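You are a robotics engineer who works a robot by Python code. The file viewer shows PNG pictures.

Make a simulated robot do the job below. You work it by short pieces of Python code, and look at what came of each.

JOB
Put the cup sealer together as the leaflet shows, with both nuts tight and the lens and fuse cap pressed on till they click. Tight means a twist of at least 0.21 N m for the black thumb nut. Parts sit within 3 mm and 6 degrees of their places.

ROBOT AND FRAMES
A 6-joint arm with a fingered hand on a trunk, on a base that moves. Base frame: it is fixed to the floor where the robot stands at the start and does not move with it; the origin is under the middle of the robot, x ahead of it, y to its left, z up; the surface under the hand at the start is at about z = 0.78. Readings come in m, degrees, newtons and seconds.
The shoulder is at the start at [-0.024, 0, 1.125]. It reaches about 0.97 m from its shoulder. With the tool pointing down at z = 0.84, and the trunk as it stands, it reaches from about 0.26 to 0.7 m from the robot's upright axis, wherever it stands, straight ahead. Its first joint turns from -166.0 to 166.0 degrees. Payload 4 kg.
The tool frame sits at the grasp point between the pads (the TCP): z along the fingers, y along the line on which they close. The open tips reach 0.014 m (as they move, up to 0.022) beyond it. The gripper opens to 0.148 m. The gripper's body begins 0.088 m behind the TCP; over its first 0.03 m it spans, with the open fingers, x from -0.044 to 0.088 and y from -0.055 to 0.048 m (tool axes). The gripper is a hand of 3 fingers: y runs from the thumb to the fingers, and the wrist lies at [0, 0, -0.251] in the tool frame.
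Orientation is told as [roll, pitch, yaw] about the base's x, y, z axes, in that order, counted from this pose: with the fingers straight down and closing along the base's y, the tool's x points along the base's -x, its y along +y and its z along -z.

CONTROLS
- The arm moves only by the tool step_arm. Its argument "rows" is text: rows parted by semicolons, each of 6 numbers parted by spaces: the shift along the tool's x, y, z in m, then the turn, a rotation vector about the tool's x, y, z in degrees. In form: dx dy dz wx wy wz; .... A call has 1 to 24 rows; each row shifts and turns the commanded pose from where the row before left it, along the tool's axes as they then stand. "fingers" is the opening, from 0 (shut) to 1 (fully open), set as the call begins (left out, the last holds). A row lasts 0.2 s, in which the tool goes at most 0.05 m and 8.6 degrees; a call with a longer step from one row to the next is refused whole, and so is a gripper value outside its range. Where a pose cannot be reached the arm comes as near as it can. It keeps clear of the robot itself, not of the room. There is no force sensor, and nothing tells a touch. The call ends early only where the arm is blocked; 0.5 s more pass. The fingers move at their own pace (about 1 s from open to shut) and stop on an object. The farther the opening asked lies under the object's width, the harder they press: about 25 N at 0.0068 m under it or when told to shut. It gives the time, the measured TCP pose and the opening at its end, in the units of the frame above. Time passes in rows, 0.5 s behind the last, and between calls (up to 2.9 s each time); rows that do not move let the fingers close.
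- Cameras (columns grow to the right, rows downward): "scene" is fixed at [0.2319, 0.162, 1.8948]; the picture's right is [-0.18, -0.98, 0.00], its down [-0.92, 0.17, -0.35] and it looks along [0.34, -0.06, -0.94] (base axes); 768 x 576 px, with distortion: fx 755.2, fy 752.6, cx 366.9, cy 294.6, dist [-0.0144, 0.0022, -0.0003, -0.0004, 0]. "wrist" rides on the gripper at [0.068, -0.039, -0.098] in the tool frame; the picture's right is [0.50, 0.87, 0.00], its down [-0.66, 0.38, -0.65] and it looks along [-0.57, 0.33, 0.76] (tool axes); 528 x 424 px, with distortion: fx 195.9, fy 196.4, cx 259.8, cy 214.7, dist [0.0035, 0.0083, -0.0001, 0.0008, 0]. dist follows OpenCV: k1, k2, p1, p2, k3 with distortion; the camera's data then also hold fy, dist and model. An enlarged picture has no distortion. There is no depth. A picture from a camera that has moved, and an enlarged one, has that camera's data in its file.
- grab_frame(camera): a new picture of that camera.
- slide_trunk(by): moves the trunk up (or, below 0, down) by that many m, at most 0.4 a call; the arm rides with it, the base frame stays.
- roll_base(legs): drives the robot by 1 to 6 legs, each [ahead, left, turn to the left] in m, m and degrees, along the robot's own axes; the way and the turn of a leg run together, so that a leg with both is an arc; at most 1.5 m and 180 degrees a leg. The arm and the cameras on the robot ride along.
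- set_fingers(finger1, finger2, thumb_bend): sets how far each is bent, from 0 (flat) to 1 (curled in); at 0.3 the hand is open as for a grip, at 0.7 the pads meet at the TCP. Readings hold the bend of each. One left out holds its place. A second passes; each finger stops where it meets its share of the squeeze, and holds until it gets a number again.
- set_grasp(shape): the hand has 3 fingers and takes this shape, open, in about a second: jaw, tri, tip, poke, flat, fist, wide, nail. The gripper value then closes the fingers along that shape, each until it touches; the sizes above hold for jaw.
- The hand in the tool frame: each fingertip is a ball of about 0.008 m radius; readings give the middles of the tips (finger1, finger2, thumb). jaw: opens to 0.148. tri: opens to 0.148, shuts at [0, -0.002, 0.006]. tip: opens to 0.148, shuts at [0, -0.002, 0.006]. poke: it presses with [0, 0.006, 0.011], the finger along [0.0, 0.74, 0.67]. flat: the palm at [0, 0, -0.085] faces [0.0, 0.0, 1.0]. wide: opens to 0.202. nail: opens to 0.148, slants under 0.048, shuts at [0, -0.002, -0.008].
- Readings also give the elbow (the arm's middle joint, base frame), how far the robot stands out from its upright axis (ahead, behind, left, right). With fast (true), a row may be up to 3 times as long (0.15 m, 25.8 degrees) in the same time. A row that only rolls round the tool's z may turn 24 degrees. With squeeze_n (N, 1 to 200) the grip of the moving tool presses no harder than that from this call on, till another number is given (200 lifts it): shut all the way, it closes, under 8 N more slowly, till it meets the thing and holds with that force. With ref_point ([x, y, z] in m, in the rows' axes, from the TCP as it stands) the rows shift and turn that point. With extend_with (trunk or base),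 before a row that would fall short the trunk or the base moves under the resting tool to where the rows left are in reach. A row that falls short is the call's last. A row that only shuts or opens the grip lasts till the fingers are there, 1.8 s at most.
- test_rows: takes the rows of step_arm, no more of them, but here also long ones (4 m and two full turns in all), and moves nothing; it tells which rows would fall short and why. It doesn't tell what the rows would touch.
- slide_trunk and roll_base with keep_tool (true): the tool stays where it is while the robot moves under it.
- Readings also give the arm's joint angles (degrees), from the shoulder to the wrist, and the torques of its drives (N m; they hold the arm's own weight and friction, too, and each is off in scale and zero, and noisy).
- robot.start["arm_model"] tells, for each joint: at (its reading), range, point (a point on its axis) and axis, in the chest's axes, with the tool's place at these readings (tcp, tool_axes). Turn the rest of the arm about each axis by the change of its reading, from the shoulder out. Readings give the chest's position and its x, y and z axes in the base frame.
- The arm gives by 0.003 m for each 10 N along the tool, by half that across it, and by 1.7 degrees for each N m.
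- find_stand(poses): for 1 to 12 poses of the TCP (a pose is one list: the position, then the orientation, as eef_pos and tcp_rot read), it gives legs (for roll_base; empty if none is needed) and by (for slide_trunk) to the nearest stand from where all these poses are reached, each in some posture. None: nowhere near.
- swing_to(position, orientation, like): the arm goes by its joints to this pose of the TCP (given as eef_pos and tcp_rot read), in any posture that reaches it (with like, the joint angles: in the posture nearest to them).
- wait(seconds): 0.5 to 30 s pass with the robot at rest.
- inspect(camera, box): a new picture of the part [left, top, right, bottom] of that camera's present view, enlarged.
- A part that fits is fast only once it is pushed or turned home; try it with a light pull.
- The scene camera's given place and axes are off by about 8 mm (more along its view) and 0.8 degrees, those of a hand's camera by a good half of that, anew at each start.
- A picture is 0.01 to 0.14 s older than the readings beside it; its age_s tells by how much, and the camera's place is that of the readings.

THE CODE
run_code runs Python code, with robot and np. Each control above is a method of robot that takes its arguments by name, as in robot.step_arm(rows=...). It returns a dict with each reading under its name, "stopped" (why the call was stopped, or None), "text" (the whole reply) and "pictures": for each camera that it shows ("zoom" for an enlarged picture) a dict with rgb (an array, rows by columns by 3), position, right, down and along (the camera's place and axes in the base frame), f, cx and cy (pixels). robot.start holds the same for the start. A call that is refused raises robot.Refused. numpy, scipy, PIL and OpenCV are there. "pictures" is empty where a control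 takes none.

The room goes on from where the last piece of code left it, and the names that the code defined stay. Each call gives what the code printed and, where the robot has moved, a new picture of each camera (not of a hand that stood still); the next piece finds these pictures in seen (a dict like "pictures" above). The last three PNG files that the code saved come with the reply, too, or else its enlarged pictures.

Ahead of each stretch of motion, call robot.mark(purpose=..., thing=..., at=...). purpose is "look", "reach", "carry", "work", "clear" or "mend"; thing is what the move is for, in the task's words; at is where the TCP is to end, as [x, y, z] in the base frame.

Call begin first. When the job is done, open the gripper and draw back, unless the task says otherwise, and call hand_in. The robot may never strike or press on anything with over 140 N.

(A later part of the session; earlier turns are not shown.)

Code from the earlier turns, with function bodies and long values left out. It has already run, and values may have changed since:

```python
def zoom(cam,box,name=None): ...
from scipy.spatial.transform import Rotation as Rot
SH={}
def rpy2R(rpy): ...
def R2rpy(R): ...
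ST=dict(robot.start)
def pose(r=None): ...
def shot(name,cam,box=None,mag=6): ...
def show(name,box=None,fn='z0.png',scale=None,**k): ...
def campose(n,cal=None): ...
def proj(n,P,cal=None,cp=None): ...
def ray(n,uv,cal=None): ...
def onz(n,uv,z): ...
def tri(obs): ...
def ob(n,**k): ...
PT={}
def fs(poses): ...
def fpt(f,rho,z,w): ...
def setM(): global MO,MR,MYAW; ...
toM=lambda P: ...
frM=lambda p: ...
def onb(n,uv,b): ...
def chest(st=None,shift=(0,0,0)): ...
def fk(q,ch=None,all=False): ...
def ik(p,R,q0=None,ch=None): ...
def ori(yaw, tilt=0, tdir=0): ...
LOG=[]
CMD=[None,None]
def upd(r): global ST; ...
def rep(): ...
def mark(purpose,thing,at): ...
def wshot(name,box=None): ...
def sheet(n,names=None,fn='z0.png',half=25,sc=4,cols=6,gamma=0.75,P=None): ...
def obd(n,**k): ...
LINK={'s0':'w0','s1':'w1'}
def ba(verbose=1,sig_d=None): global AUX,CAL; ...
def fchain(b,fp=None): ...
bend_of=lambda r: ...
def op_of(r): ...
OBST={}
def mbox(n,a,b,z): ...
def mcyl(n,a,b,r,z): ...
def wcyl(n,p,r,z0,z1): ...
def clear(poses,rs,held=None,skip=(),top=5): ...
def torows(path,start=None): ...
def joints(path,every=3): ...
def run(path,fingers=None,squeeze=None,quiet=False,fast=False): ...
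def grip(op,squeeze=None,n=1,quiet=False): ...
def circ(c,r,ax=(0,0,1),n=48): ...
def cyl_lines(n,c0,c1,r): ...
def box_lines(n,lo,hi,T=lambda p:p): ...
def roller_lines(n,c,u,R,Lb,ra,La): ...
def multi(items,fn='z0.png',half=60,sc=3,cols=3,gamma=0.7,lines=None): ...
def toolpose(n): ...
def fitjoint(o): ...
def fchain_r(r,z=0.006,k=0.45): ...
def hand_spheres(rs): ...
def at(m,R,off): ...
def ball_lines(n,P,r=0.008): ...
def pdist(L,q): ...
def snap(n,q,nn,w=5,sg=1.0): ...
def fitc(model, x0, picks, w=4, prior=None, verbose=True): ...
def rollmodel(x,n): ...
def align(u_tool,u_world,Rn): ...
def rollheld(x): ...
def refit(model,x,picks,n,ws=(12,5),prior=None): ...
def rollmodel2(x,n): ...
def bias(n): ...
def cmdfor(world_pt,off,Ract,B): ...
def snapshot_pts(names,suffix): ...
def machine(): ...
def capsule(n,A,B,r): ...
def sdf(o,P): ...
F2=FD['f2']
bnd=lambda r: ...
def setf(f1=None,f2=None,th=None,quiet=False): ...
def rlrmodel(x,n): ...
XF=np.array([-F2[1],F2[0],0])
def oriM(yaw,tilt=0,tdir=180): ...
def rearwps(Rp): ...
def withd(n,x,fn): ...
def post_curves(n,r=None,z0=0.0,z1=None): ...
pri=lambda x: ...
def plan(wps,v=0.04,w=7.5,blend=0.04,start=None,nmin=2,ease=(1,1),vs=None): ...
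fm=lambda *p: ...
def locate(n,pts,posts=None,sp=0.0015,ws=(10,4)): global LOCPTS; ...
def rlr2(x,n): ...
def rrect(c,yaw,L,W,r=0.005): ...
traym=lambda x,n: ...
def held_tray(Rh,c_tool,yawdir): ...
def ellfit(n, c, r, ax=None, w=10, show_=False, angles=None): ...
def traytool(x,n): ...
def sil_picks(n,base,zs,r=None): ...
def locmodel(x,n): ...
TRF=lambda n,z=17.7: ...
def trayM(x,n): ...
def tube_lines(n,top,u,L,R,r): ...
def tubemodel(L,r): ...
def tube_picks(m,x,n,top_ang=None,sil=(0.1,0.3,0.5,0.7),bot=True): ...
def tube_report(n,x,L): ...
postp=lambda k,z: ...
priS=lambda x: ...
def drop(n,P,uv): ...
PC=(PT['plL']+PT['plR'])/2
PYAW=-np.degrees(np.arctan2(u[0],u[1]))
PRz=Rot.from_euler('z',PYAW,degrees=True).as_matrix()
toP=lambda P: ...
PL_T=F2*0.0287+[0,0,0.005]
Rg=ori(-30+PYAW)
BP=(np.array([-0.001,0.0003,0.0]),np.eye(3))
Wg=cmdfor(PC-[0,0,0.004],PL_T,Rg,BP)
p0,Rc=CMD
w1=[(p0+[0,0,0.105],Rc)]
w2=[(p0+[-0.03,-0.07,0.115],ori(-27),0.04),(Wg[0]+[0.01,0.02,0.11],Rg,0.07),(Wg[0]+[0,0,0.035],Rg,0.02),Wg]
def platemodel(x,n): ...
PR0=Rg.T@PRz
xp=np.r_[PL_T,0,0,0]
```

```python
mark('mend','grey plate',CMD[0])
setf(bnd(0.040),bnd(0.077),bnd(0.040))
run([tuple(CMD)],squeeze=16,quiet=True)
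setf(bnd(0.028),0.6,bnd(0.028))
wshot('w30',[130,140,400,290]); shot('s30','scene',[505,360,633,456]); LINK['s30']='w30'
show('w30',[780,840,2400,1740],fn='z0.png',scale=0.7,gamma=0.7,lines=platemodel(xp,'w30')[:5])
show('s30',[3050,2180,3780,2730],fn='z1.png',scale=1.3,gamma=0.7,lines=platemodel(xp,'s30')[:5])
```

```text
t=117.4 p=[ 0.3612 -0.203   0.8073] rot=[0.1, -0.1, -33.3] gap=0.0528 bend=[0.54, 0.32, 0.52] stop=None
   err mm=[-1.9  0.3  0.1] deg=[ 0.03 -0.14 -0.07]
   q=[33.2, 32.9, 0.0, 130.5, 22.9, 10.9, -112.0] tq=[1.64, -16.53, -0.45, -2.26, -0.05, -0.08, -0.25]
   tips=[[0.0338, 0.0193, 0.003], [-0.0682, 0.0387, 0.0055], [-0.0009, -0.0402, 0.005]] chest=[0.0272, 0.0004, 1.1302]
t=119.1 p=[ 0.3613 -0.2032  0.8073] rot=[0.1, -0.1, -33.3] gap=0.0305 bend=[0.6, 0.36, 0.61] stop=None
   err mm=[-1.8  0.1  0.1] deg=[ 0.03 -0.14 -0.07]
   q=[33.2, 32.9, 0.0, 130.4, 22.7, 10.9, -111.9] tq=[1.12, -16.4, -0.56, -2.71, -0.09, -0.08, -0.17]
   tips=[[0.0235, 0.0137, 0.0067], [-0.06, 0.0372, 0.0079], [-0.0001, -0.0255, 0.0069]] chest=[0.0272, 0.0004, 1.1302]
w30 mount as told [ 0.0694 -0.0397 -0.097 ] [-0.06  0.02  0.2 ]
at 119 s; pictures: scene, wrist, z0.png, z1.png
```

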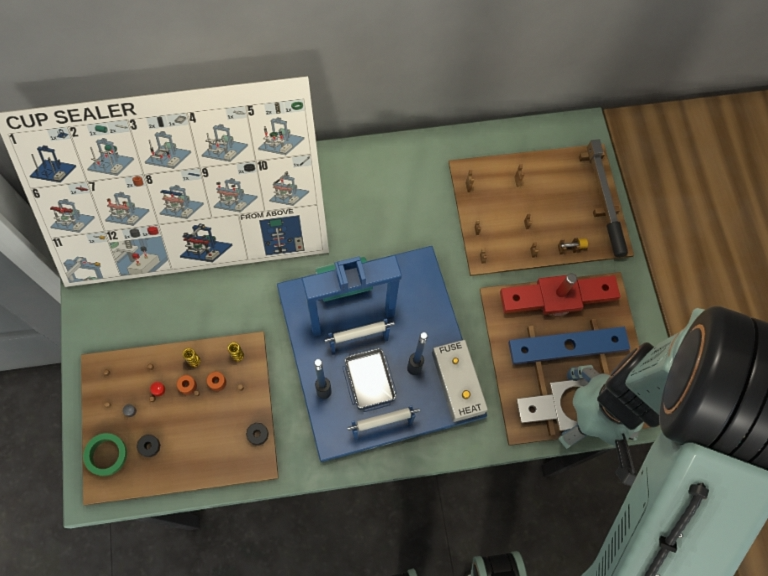

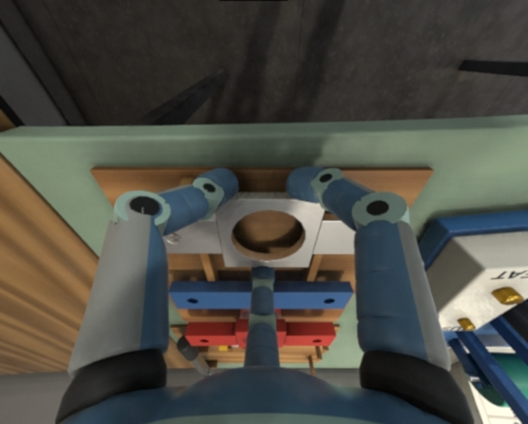

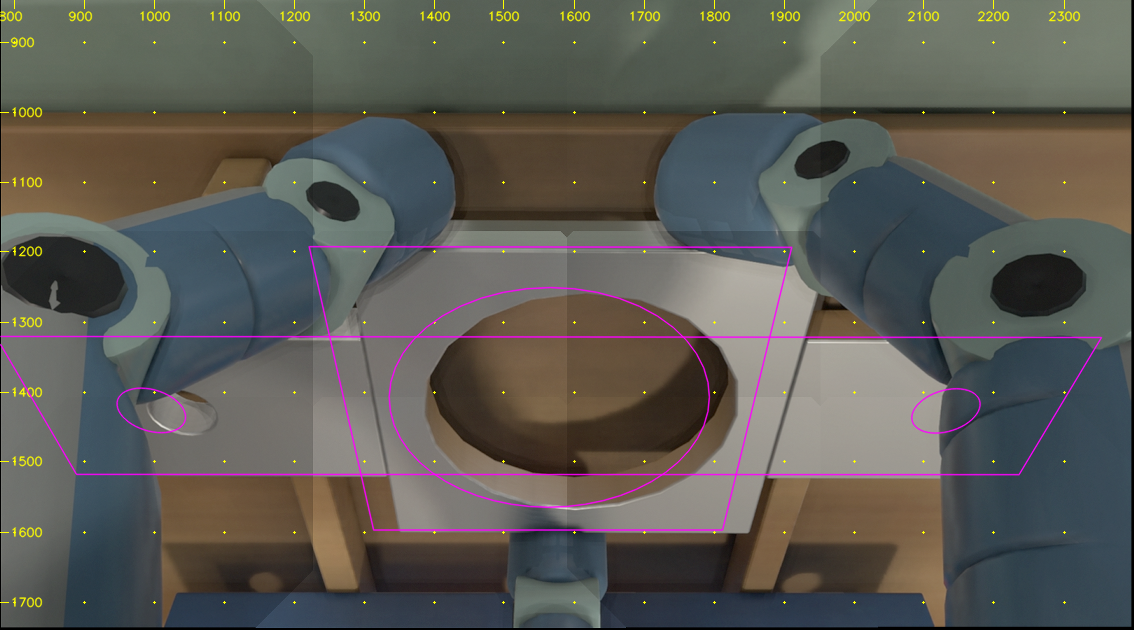

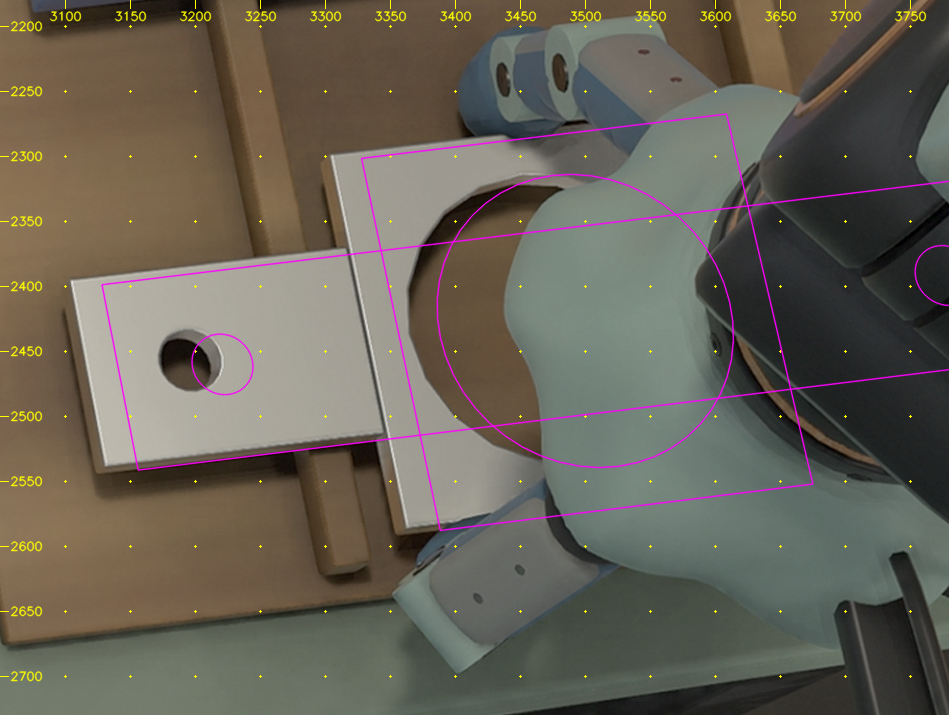

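```python
mark('carry','grey plate',fm(-28,-5,58))
run(plan([(CMD[0]+[0,0,0.04],CMD[1])],v=0.009))
wshot('w31',[130,140,400,290])
xp=np.r_[PL_T-XF*0.0055,0,0,0]
show('w31',[780,840,2400,1740],fn='z0.png',scale=0.7,gamma=0.7,lines=platemodel(xp,'w31')[:5])
```

```text
t=120.5 p=[ 0.3624 -0.2037  0.8472] rot=[0.0, -0.1, -33.3] gap=0.0294 bend=[0.6, 0.36, 0.62] stop=None
   err mm=[-0.7 -0.4 -0. ] deg=[-0.06 -0.08 -0.07]
   q=[33.7, 26.5, 0.0, 131.3, 15.2, 16.3, -104.6] tq=[1.24, -15.57, -0.4, -3.12, -0.15, -0.08, -0.2]
   tips=[[0.0214, 0.0143, 0.0066], [-0.0615, 0.037, 0.0081], [-0.0003, -0.0246, 0.0061]] chest=[0.0272, 0.0004, 1.1302]
w31 mount as told [ 0.0703 -0.0391 -0.0972] [-0.1   0.04  0.14]
at 121 s; pictures: scene, wrist, z0.png
```

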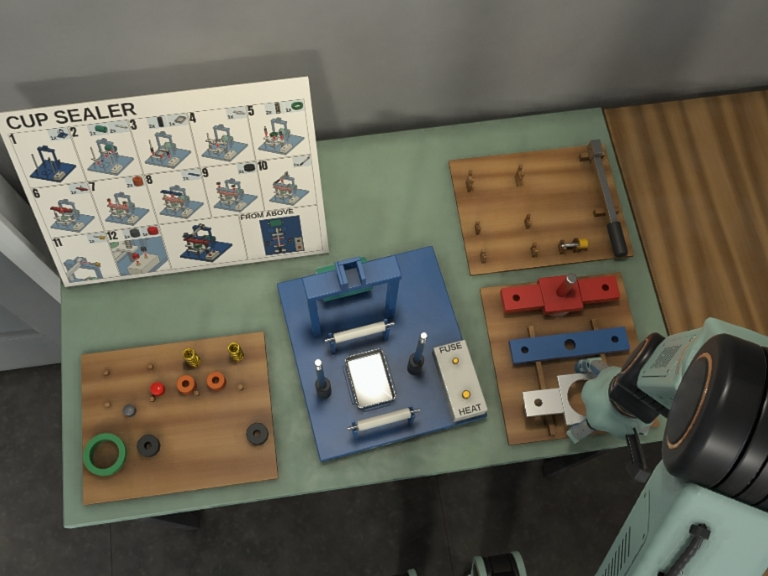

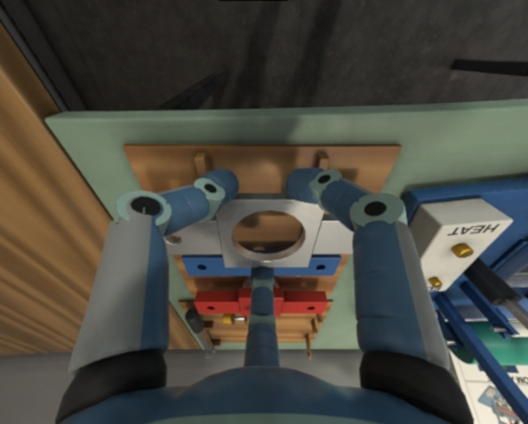

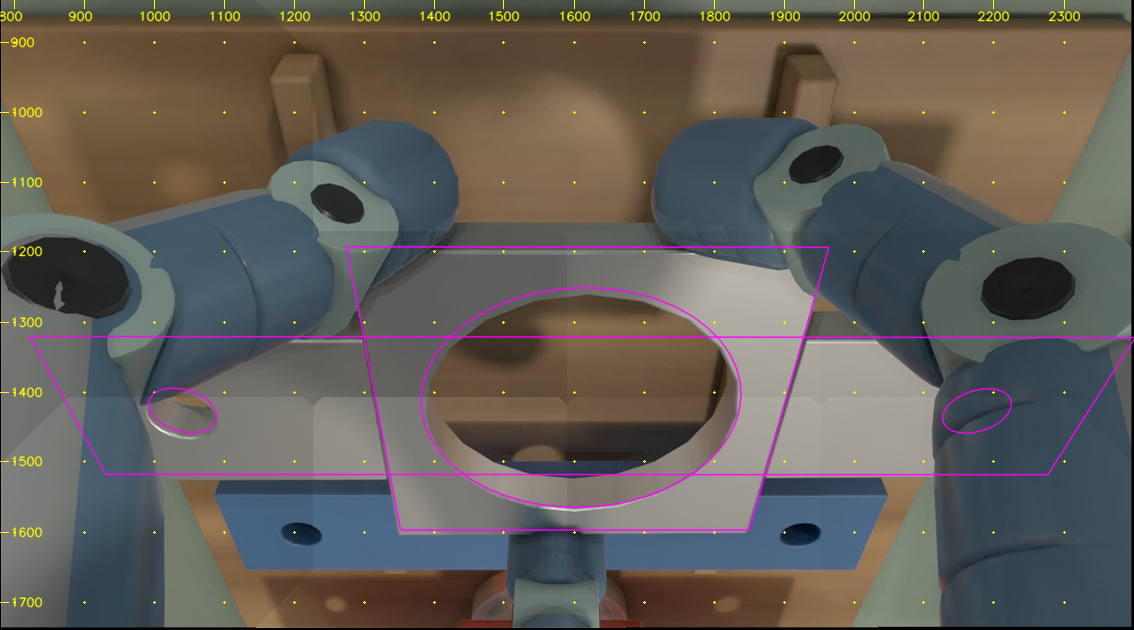

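```python
Rp=oriM(-30); BM=(np.array([-0.0012,0.0003,0.0]),np.eye(3)); off=xp[:3]+F2*0.001
Wp=cmdfor(fm(0,0,175.7+4+8),off,Rp,BM)
wps=[(CMD[0]+[0.025,0.01,0.15],ori(-31),0.08),(Wp[0]+[-0.02,-0.13,0.024],ori(-27),0.05),(Wp[0]+[0,0,0.024],Rp,0.016),Wp]
heldP=np.array([[*(off+F2*a/1e3+XF*b/1e3),0.004] for a,b in[(s*17,t) for s in(1,-1) for t in range(-88,89,8)]+[(s*34,t) for s in(1,-1) for t in(-34,0,34)]+[(0,t) for t in range(-88,89,8)]])
path=plan(wps,vs=[0.03,0.032,0.028,0.009]); joints(path); clear(plan(wps,v=0.004,w=2),[0.026,0.071,0.026],heldP,top=4)
run(path)
wshot('w32',[110,50,420,290]); SH['w32']['cmd']=tuple(CMD)
shot('s32','scene',[275,315,403,411]); LINK['s32']='w32'
show('w32',[660,300,2520,1740],fn='z0.png',scale=0.62,gamma=0.7,lines=platemodel(xp,'w32')[:5]+post_curves('w32'))
show('s32',[1700,1950,2300,2400],fn='z1.png',scale=1.6,gamma=0.7,lines=platemodel(xp,'s32')[:5]+post_curves('s32'))
```

```text
18 rows; q end [-13.  10. 120.  -3.  42. -49.] min [ -13.    3.  120.   -3.   19. -103.] max [ 33.  25. 131.  13.  46. -49.] maxstep [5. 4. 1. 2. 5. 5.] err 0.0
clear: [('postL', np.float64(8.2), 'held', 111), ('postR', np.float64(8.2), 'held', 111), ('clevis', np.float64(28.7), 'f21', 110), ('beam', np.float64(30.8), 'f22', 111)]
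t=124.6 p=[0.4535 0.0927 0.9941] rot=[0.3, 0.2, -25.5] gap=0.029 bend=[0.6, 0.36, 0.62] stop=None
   err mm=[-0.9  1.8  1.3] deg=[ 0.36  0.05 -0.2 ]
   q=[-13.5, 9.4, 0.0, 120.5, -2.2, 42.8, -49.4] tq=[0.55, -13.14, -0.43, -6.28, -0.06, -0.23, -0.26]
   tips=[[0.0214, 0.0143, 0.0066], [-0.0615, 0.037, 0.0081], [-0.0007, -0.0243, 0.0061]] chest=[0.0273, 0.0004, 1.1302]
w32 mount as told [ 0.0695 -0.0398 -0.0983] [0.16 0.11 0.06]
at 125 s; pictures: scene, wrist, z0.png, z1.png
```

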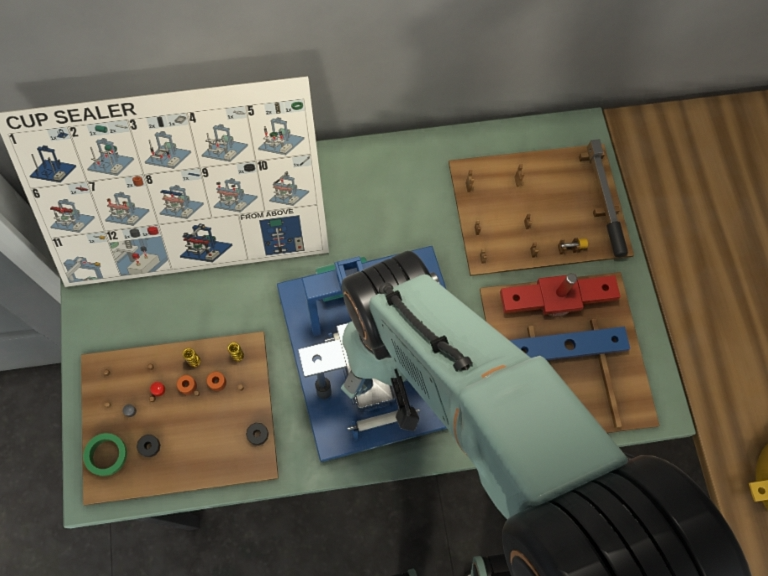

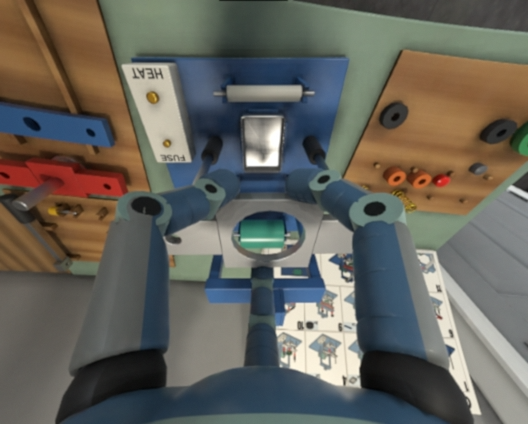

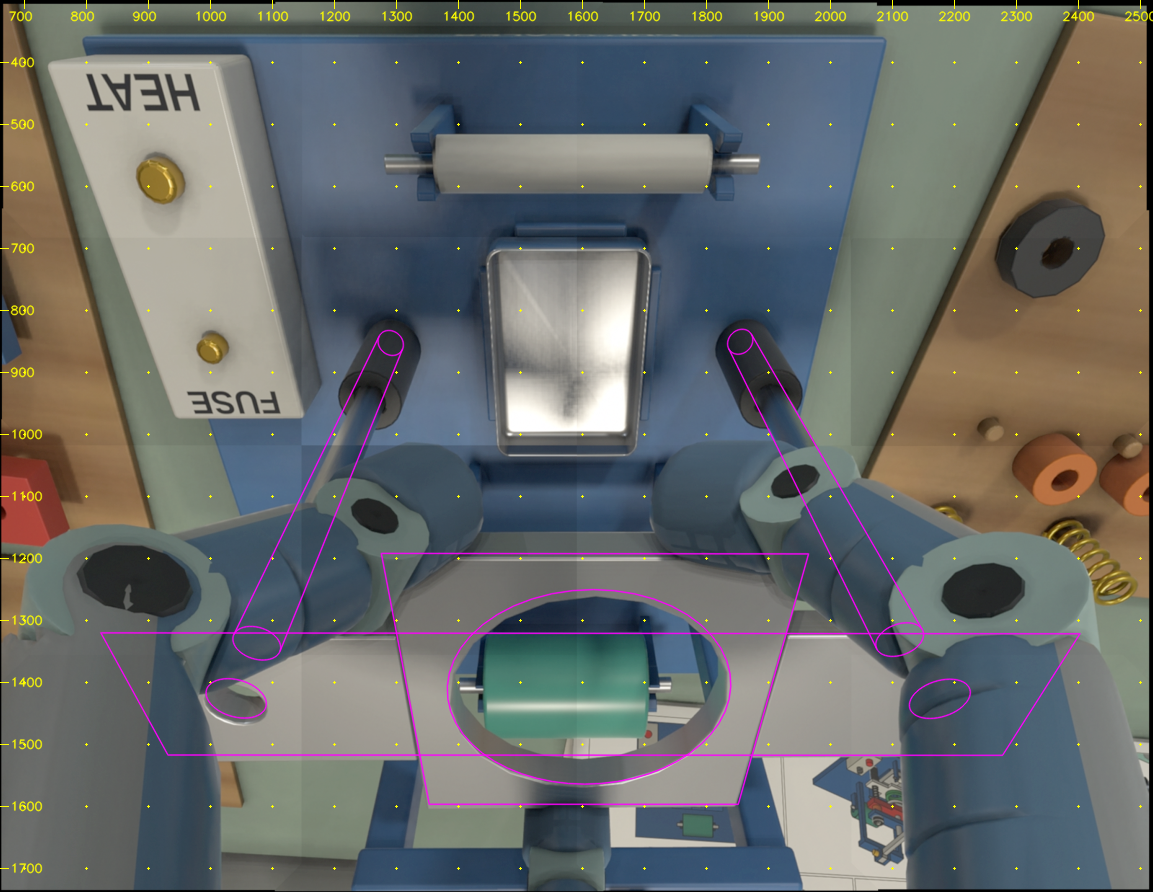

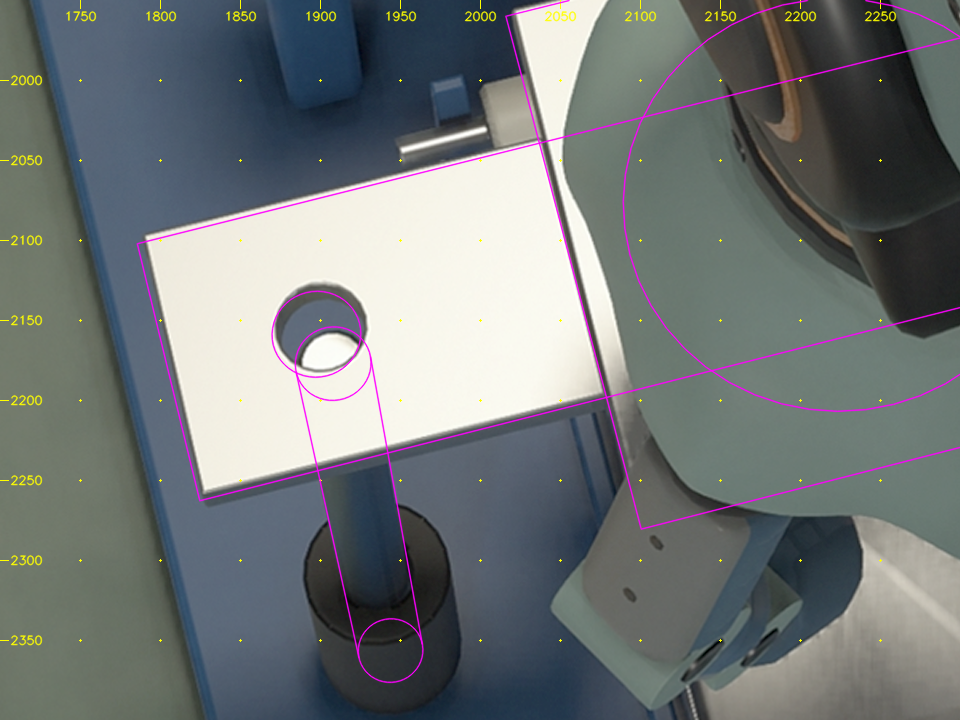

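```python
def autoloc(n,names,posts=None,rad=dict(heat=0.0047,fuse=0.003,spc1=0.013,spc2=0.013,nutR=0.0155,nutL=0.0155)):
    pts=[]
    for a,uv in names.items(): pts.append((PT[a],uv))
    locate(n,pts,posts)
sheet('w32',['heat','fuse','nutR','spc1','bsnl','peg2'],'z2.png',half=33,sc=3)
locate('w32',[],posts=[[62,72,82],[62,72,82,95]],ws=(8,4))
def platemodel(x,n):
    tp,tR=toolpose(n); c=tp+tR@x[:3]; R=tR@PR0@Rot.from_rotvec(x[3:6]).as_matrix(); T=lambda p:proj(n,c+np.asarray(p)/1e3@R.T); h=4
    S,Wd,Ln=35.85,17.85,89.9
    return [T(circ([0,70,h],5.75)),T(circ([0,-70,h],5.75)),T(circ([0,0,h],28)),T([[-S,-S,h],[-S,S,h],[S,S,h],[S,-S,h],[-S,-S,h]]),T([[-Wd,-Ln,h],[-Wd,Ln,h],[Wd,Ln,h],[Wd,-Ln,h],[-Wd,-Ln,h]]),T([[-S,-S,-h],[-S,S,-h]])]
def on_curve(m,x,n,i,qs): return [(i,q) for q in qs]
PLW=[(3,q) for q in[(1500,1202),(1600,1202),(1700,1202),(1400,1601),(1470,1601),(1700,1601),(1800,1601),(1340,1550),(1345,1580),(1862,1560),(1856,1585),(1318,1430),(1895,1440)]]+[(4,q) for q in[(1060,1526),(1150,1526),(1230,1526),(1920,1523),(2000,1523),(2090,1523),(1230,1327),(1270,1327),(1960,1326),(2010,1326)]]+[(5,(1500,1158)),(5,(1650,1158))]+[(1,(1020,1457)),(1,(1055,1466)),(1,(1088,1445))]
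x0=np.r_[xp[:3]+F2*0.001,0,0,0]
pk=[('w32',i,q) for i,q in PLW]
xa=fitc(platemodel,x0,pk,w=3)
def plate_report(n,x):
    tp,tR=toolpose(n); c=tp+tR@x[:3]; R=tR@PR0@Rot.from_rotvec(x[3:6]).as_matrix()
    print('centre',(toM(c)*1e3).round(2),'rot',np.degrees(Rot.from_matrix(MR.T@R).as_rotvec()).round(2),'holes',[(toM(c+R@[0,s*0.07,-0.004])*1e3).round(2) for s in(1,-1)]); return c,R
plate_report('w32',xa)
M=platemodel(xa,'s32'); pks=[('s32',0,q) for q in M[0][::6]+[2,-2]]+[('s32',4,q) for q in[(1850,2082),(1950,2057),(1800,2140),(1820,2230),(1900,2240),(2030,2207)]]
xb=fitc(platemodel,xa,pk+pks,w=3); plate_report('w32',xb)
show('s32',[1770,2030,2090,2280],fn='z1.png',scale=3,gamma=1.5,lines=platemodel(xa,'s32')[:5]+post_curves('s32'))
show('w32',[950,1120,2200,1660],fn='z0.png',scale=0.95,gamma=0.8,lines=platemodel(xb,'w32'))
```

```text
fit [-0.75 -1.12  0.   -1.01  1.1  -0.04  4.93] sd [0.33 0.35 1.5  2.4  2.57 2.57 0.04] 
  res [ 0.6 -0.2  0.5  0.4 -2.9  0.5 -0.4 -0.4 -0.3 -0.1  0.3  0.   0.4  0.4 -0.5 -0.7  0.  -0.4  0.4 -0.  -0.4]
bias vs cmd [-1.69  0.68  1.33] [ 0.3   0.11 -0.2 ]
fit [-23.22  19.49   5.    -5.09   2.5    3.57] sd [0.28 0.2  0.23 5.71 3.73 7.22] 
  res [ 2.8  3.3  3.7 -0.7 -0.4 -0.6 -0.2 -0.1 -0.1  0.7 -0.1 -1.4 -3.4 -0.1  0.3  0.1 -0.   0.5  0.2 -0.5 -4.1 -2.  -1.8 -0.3  0.1  0.3 -2.8  0.9]
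centre [ -0.3   0.1 189. ] rot [0.02 0.23 0.  ] holes [array([ -0.32,  70.1 , 185.02]), array([ -0.31, -69.9 , 184.98])]
fit [-23.39  19.71   5.22  -9.37   0.37  -2.18] sd [0.16 0.07 0.17 1.96 3.11 2.13] 
  res [ 2.8  3.   3.3 -0.5 -0.2 -0.5 -0.1 -0.1  0.2 -0.4 -1.4 -2.6 -3.7 -0.1  0.4  0.2  0.1  0.7  0.4 -0.1 -3.7 -2.6 -2.4 -0.6 -0.5  0.6 -2.6  0.4 -0.7  1.5  0.2
 -0.1  0.1  0.6  1.5 -5.7 -0.7 -0.6  0.2  0.6 -0.3  2.5  1.7]
centre [ -0.04   0.2  188.78] rot [-0.23  0.11 -0.33] holes [array([  0.35,  70.18, 184.5 ]), array([ -0.44, -69.81, 185.07])]
at 125 s; pictures: z2.png, z1.png, z0.png
```

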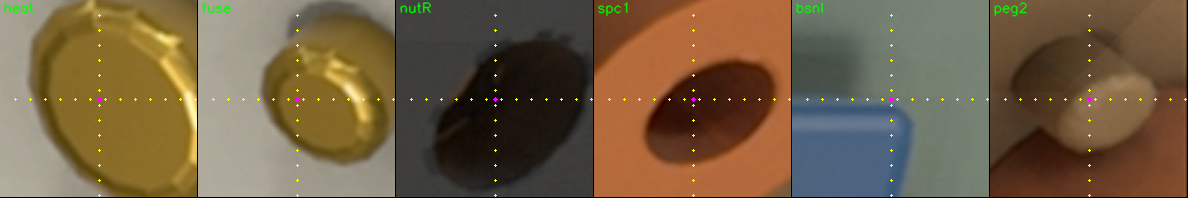

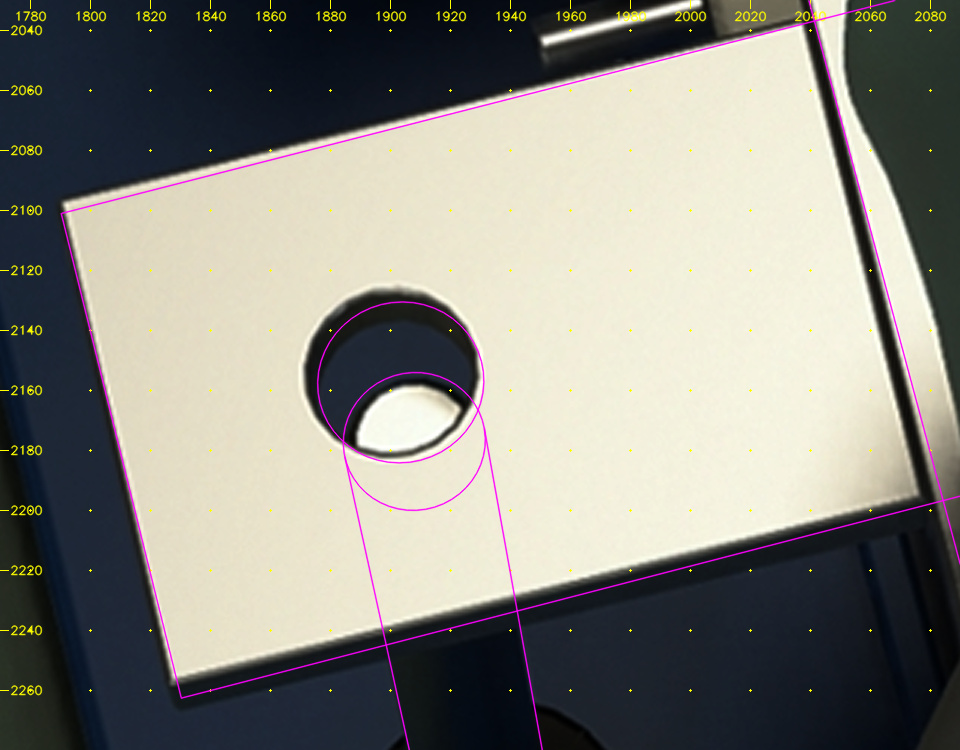

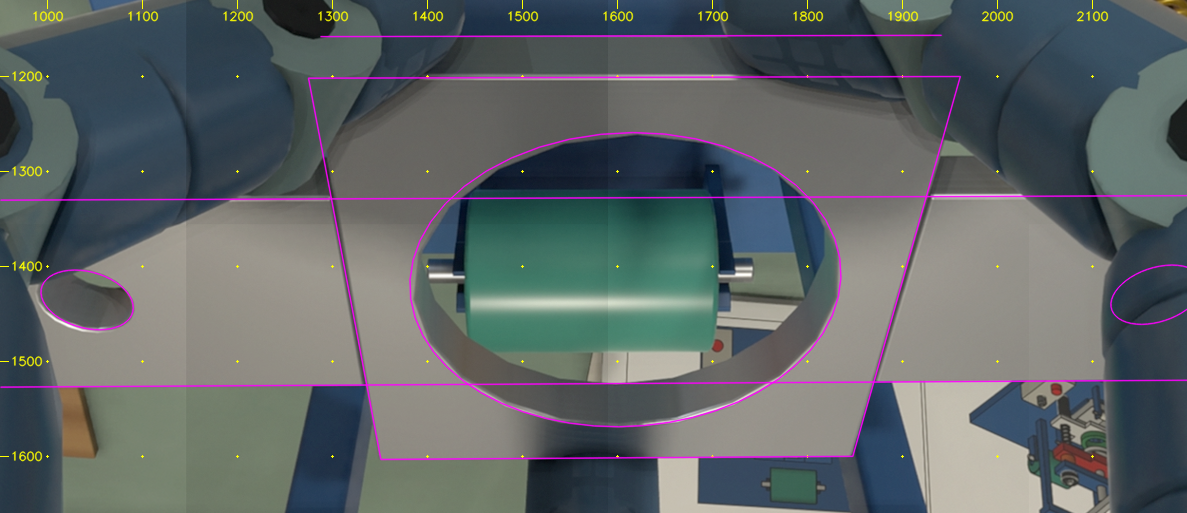

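```python
run(plan([(CMD[0]+[0.0001,-0.0001,-0.028],CMD[1])],v=0.005))
wshot('w33',[150,180,370,285])
show('w33',[900,1080,2220,1710],fn='z0.png',scale=0.9,gamma=0.8,lines=platemodel(xb,'w33'))
```

```text
t=126.4 p=[0.453  0.0895 0.9653] rot=[0.3, -0.2, -25.4] gap=0.0283 bend=[0.6, 0.36, 0.62] stop=None
   err mm=[-1.5 -1.3  0.5] deg=[ 0.19 -0.31 -0.1 ]
   q=[-13.1, 12.4, 0.0, 122.3, -2.6, 37.6, -49.4] tq=[1.13, -12.93, -0.39, -4.56, -0.23, -0.08, -0.26]
   tips=[[0.0214, 0.0143, 0.0066], [-0.0598, 0.0375, 0.0075], [-0.0007, -0.0243, 0.0061]] chest=[0.0261, -0.0001, 1.1287]
w33 mount as told [ 0.0692 -0.0391 -0.0972] [ 0.03 -0.04  0.08]
at 126 s; pictures: scene, wrist, z0.png
```

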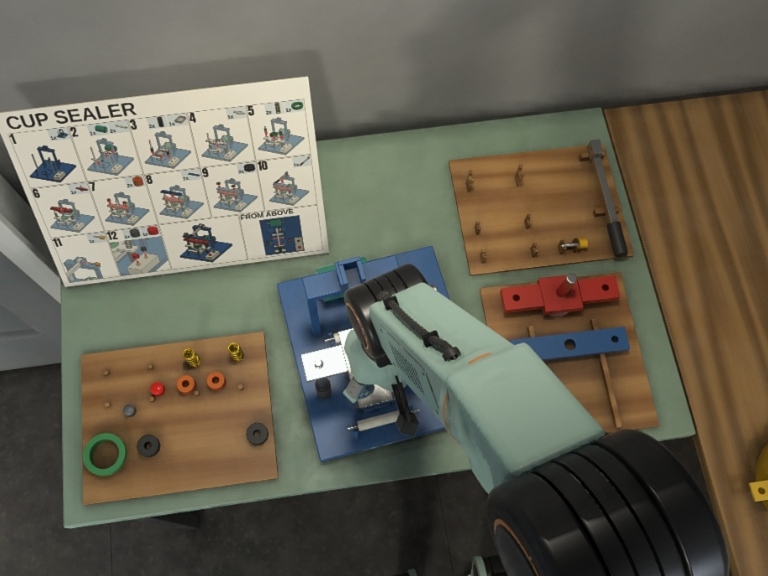

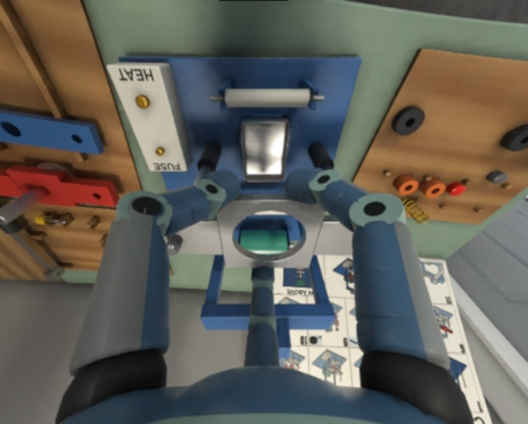

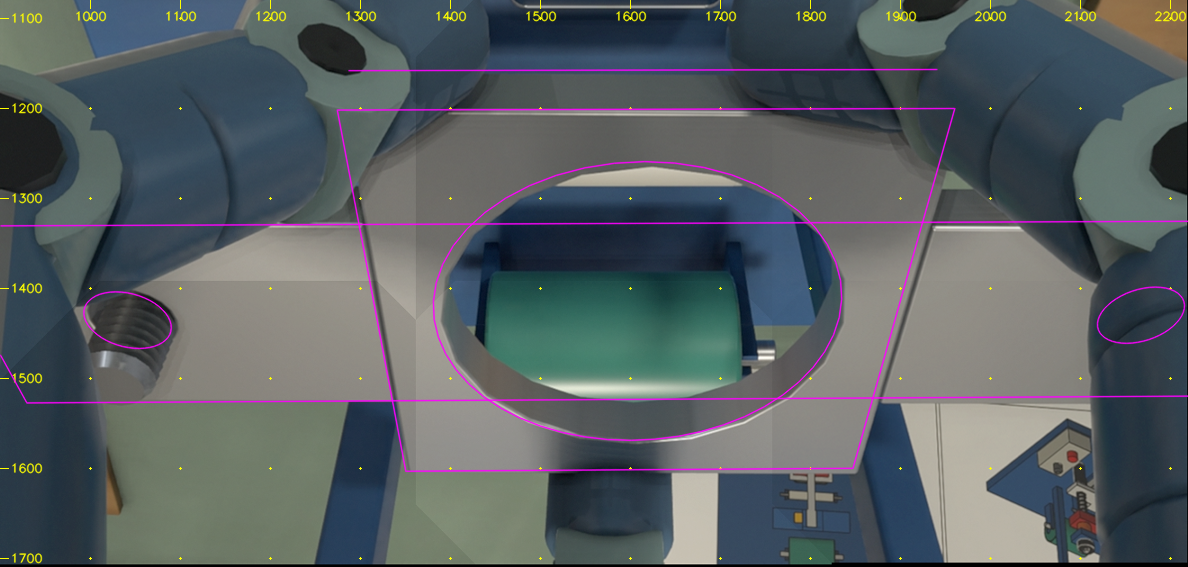

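```python
mark('carry','grey plate',CMD[0]+[0,0,-0.1065])
run(plan([(CMD[0]+[0.0003,0.0008,-0.01],CMD[1],0.003),(CMD[0]+[0.0003,0.0008,-0.097],CMD[1],0.003),(CMD[0]+[0.0003,0.0008,-0.1062],CMD[1])],vs=[0.01,0.015,0.005]))
wshot('w34',[110,60,420,285]); SH['w34']['cmd']=tuple(CMD)
show('w34',[660,360,2520,1710],fn='z0.png',scale=0.62,gamma=0.8,lines=platemodel(xb,'w34'))
plate_report('w34',xb)
```

```text
t=128.9 p=[0.4641 0.0928 0.8724] rot=[1.9, -2.1, -25.8] gap=0.033 bend=[0.6, 0.31, 0.59] stop=None
   err mm=[ 9.3  1.2 13.8] deg=[ 0.81 -2.71 -0.46]
   q=[-12.9, 24.6, 0.0, 124.1, -4.2, 21.1, -47.7] tq=[-1.65, 3.71, -0.47, 12.37, 0.23, 4.77, -0.26]
   tips=[[0.0224, 0.0143, 0.0072], [-0.07, 0.0398, 0.0031], [0.0, -0.0301, 0.0056]] chest=[0.0285, -0.0002, 1.1301]
w34 mount as told [ 0.0702 -0.0394 -0.0971] [-0.08  0.01 -0.15]
centre [11.62  0.36 68.62] rot [ 0.05 -2.75 -0.6 ] holes [array([12.54, 70.36, 64.7 ]), array([ 11.08, -69.63,  64.55])]
at 129 s; pictures: scene, wrist, z0.png
```

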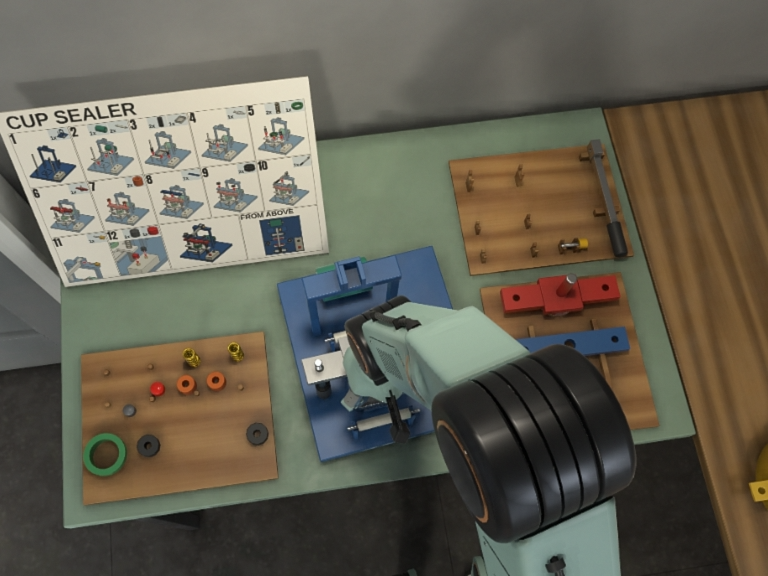

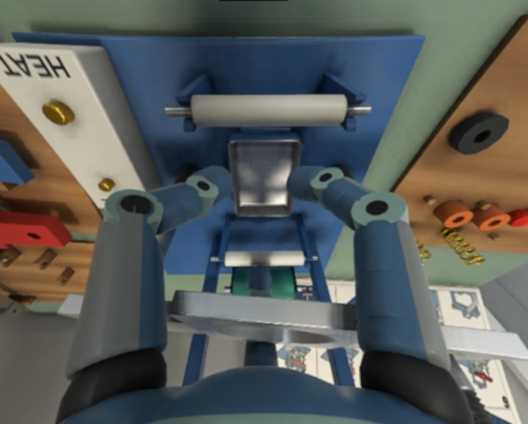

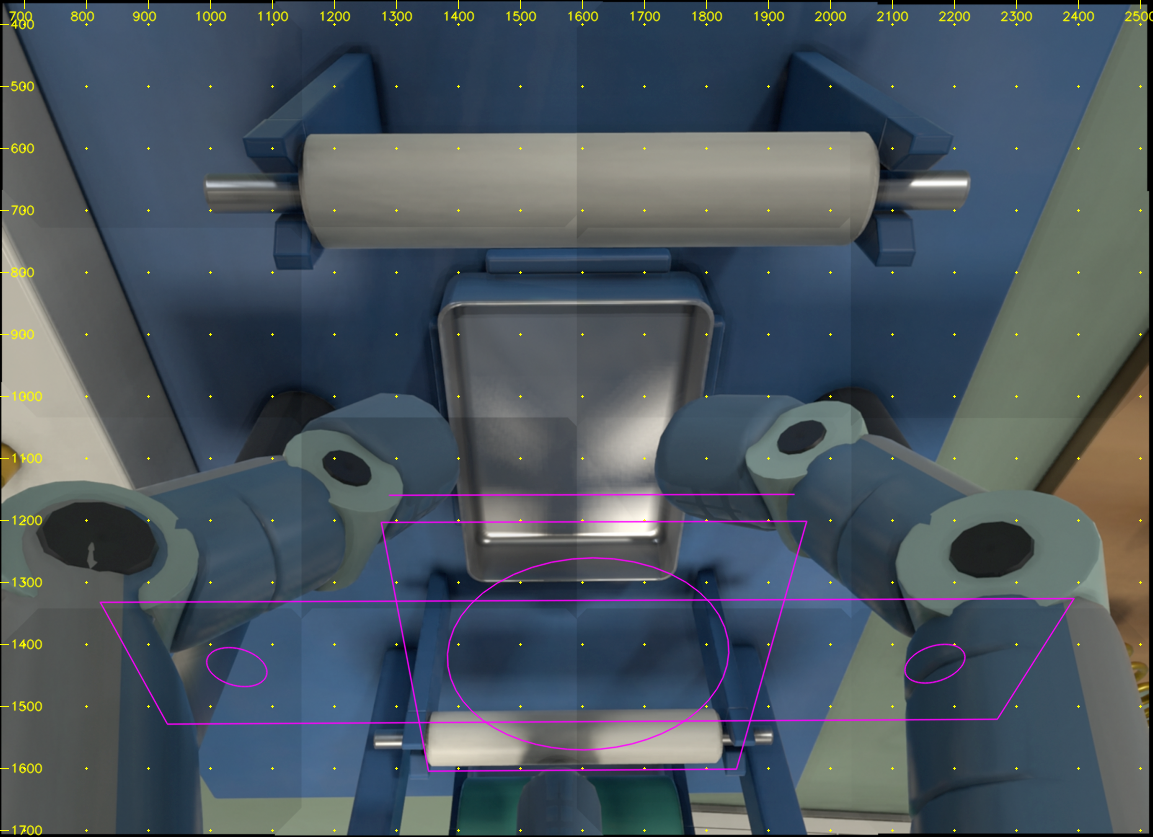

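```python
wshot('w34',[0,60,528,424]); shot('s34','scene',[275,315,403,411]); LINK['s34']='w34'
show('w34',[200,1500,3168,2544],fn='z0.png',scale=0.42,gamma=0.7,lines=post_curves('w34',None,0.1,0.1745))
show('s34',[1700,1950,2300,2480],fn='z1.png',scale=1.6,gamma=0.9,lines=post_curves('s34'))
```

```text
w34 mount as told [ 0.0702 -0.0394 -0.0971] [-0.08  0.01 -0.15]
at 129 s; pictures: z0.png, z1.png
```

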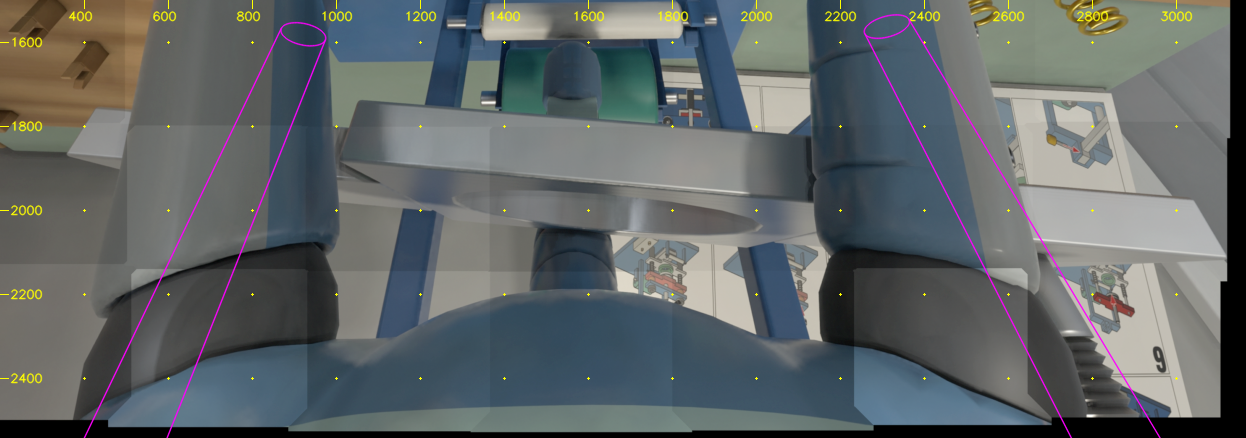

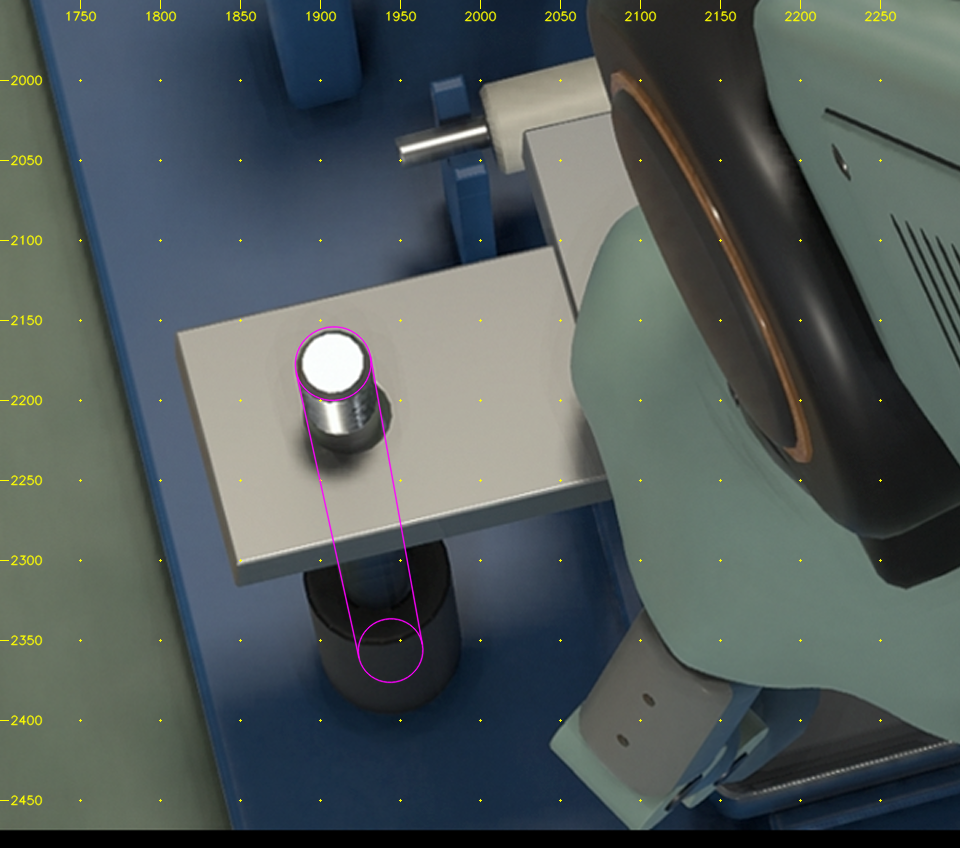

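```python
def plateW(x,n):
    R=MR@Rot.from_rotvec(x[3:6]).as_matrix(); c=frM(x[:3]); T=lambda p:proj(n,c+np.atleast_2d(p)/1e3@R.T); S,Wd,Ln=35.7,17.7,89.7
    return [T(p) for p in([-S,-S,-4],[-S,-S,4],[-Wd,Ln,-4],[-Wd,Ln,4],[-Wd,-Ln,-4],[-Wd,-Ln,4],[Wd,Ln,4],[Wd,S,4],[S,S,4])]+[T([[-S,-S,-4],[-S,S,-4]]),T([[-S,-S,4],[-S,S,4]])]
pk=[('w34',0,(1055,1738)),('w34',1,(1013,1875)),('w34',2,(3040,1976)),('w34',3,(3119,2115)),('w34',4,(432,1760)),('w34',5,(360,1865)),('w34',9,(2100,1826)),('w34',10,(2100,1972)),('s34',6,(1811,2158)),('s34',3,(1850,2300)),('s34',7,(2045,2104)),('s34',8,(2028,2032))]
xj=fitc(plateW,np.r_[0,0,0.135,0.05,-0.1,0],pk,w=0); print(np.degrees(xj[3:]))
Rj=Rot.from_rotvec(xj[3:]).as_matrix(); print([(xj[:3]+Rj@[0,s*0.07,0])*1e3 for s in(1,-1)])
tp,tR=pose(); print('tcp',toM(tp)*1e3)
for f,t in zip(('f1','f2','th'),ST['fingertips']):
    c=fchain_r(np.hypot(t[0],t[1]),t[2]); print(f,[(toM(tp+tR@fpt(f,q[0],q[1],0))*1e3).round(0) for q in c])
for l in LOG[-4:]: print(l['time_s'],l['joint torques'])
```

```text
fit [  0.13  -0.1  134.7   93.34 177.79   4.29] sd [0.08 0.07 0.12 0.53 5.69 1.08] 
  res [  1.5  -2.7  -4.9  10.5  -3.1 -10.8   5.    0.8   1.5 -12.   -0.3   1.6   7.1  -9.7  -0.9  -2.2  -2.2  -0.4   3.8  -2.3   0.3  -0.4]
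[ 5.3479 10.1868  0.246 ]
[array([  0.4089,  69.596 , 141.219 ]), array([ -0.1518, -69.7949, 128.186 ])]
tcp [-18.7517  -4.8107  72.3232]
f1 [array([-43.,  30., 161.]), array([-47.,  40., 114.]), array([-39.,  30.,  83.]), array([-31.,  18.,  65.])]
f2 [array([ 18.,  -6., 163.]), array([ 51.,  -6., 128.]), array([60., -6., 97.]), array([62., -5., 73.])]
th [array([-44., -41., 160.]), array([-49., -54., 114.]), array([-42., -44.,  84.]), array([-34., -31.,  66.])]
120.5 [1.24, -15.57, -0.4, -3.12, -0.15, -0.08, -0.2]
124.6 [0.55, -13.14, -0.43, -6.28, -0.06, -0.23, -0.26]
126.4 [1.13, -12.93, -0.39, -4.56, -0.23, -0.08, -0.26]
128.9 [-1.65, 3.71, -0.47, 12.37, 0.23, 4.77, -0.26]
at 129 s; pictures: none, as the robot has not moved
```

```python
mark('mend','grey plate',CMD[0]+[0.009,0,0.02])
run(plan([(CMD[0]+[0.0105,0.0005,0.019],CMD[1])],v=0.007))
wshot('w35',[40,180,528,400])
show('w35',[200,1080,3168,2400],fn='z0.png',scale=0.4,gamma=0.7,lines=plateW(xj,'w35')[9:])
```

```text
t=130.4 p=[0.4641 0.0927 0.8776] rot=[0.4, -0.9, -25.2] gap=0.0316 bend=[0.61, 0.33, 0.59] stop=None
   err mm=[-1.2  0.6  0. ] deg=[-0.02 -0.98  0.1 ]
   q=[-12.9, 24.5, 0.0, 122.6, -4.6, 24.6, -47.8] tq=[0.79, -16.53, -0.14, -5.56, -0.02, -0.48, -0.06]
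   tips=[[0.0223, 0.0119, 0.0064], [-0.0653, 0.0373, 0.0047], [0.0, -0.0301, 0.0056]] chest=[0.0274, 0.0003, 1.1299]
w35 mount as told [ 0.0692 -0.0402 -0.0968] [-0.01 -0.01 -0.02]
at 130 s; pictures: scene, wrist, z0.png
```

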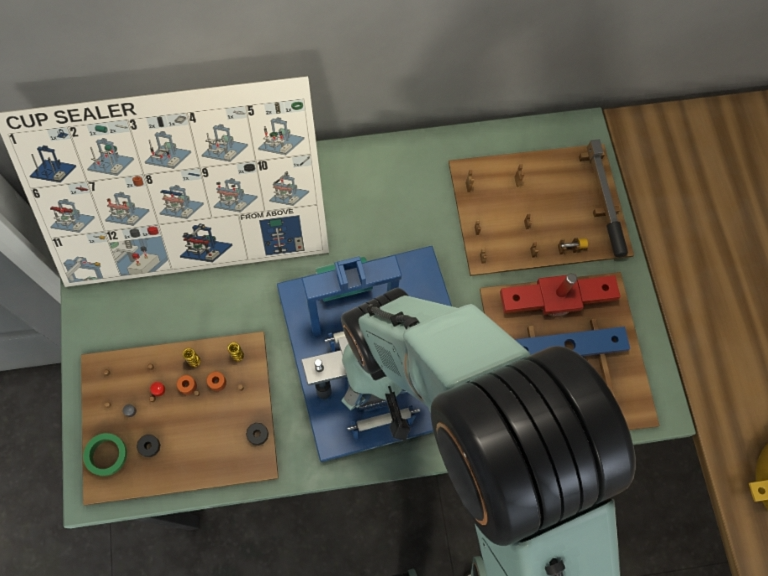

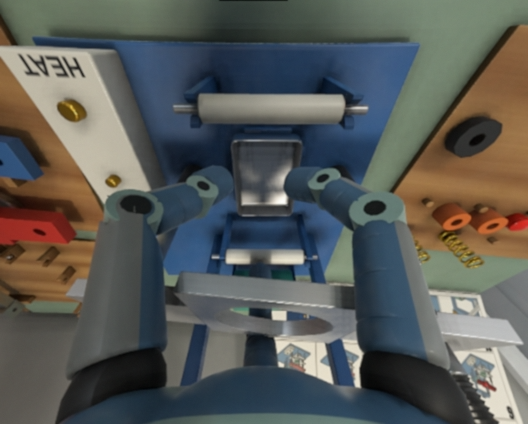

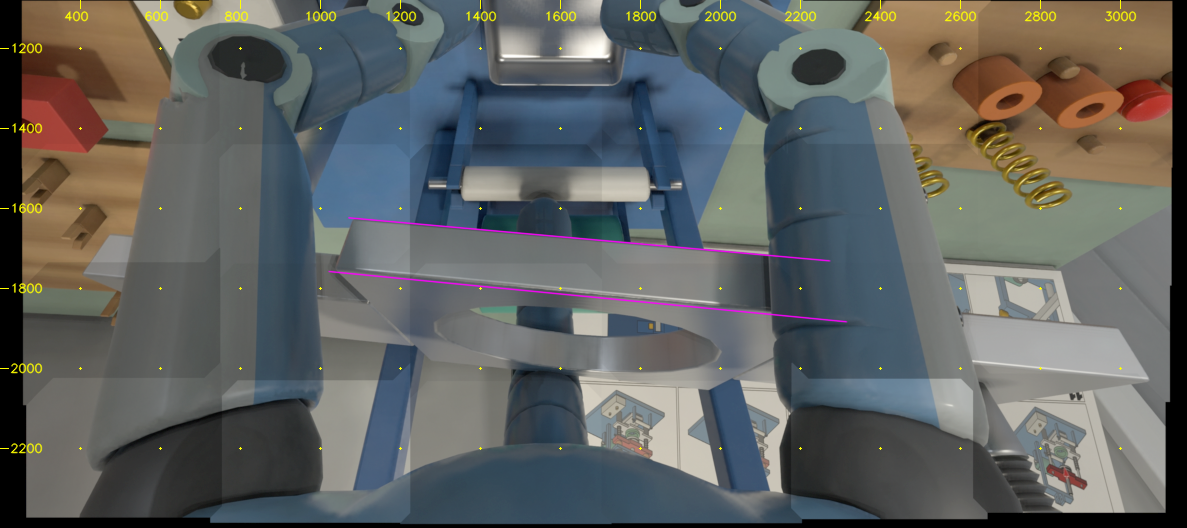

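```python
setf(bnd(0.056),bnd(0.084),bnd(0.056))
wshot('w36',[40,180,528,400]); SH['w36']['cmd']=tuple(CMD)
show('w36',[200,1080,3168,2400],fn='z0.png',scale=0.4,gamma=0.7,lines=plateW(xj,'w36')[9:])
```

```text
t=131.4 p=[0.4653 0.0919 0.8766] rot=[0.4, -0.4, -25.3] gap=0.0824 bend=[0.44, 0.28, 0.43] stop=None
   err mm=[-0.  -0.2 -1. ] deg=[ 0.19 -0.53  0.  ]
   q=[-12.7, 24.6, 0.0, 122.1, -3.7, 25.4, -48.8] tq=[0.14, -14.23, -0.54, -2.93, 0.17, 0.45, -0.14]
   tips=[[0.0466, 0.0291, 0.0083], [-0.0725, 0.0418, 0.0058], [-0.0003, -0.0561, 0.0051]] chest=[0.0275, -0.0012, 1.1299]
w36 mount as told [ 0.0696 -0.039  -0.0983] [-0.1  -0.08  0.03]
at 131 s; pictures: scene, wrist, z0.png
```

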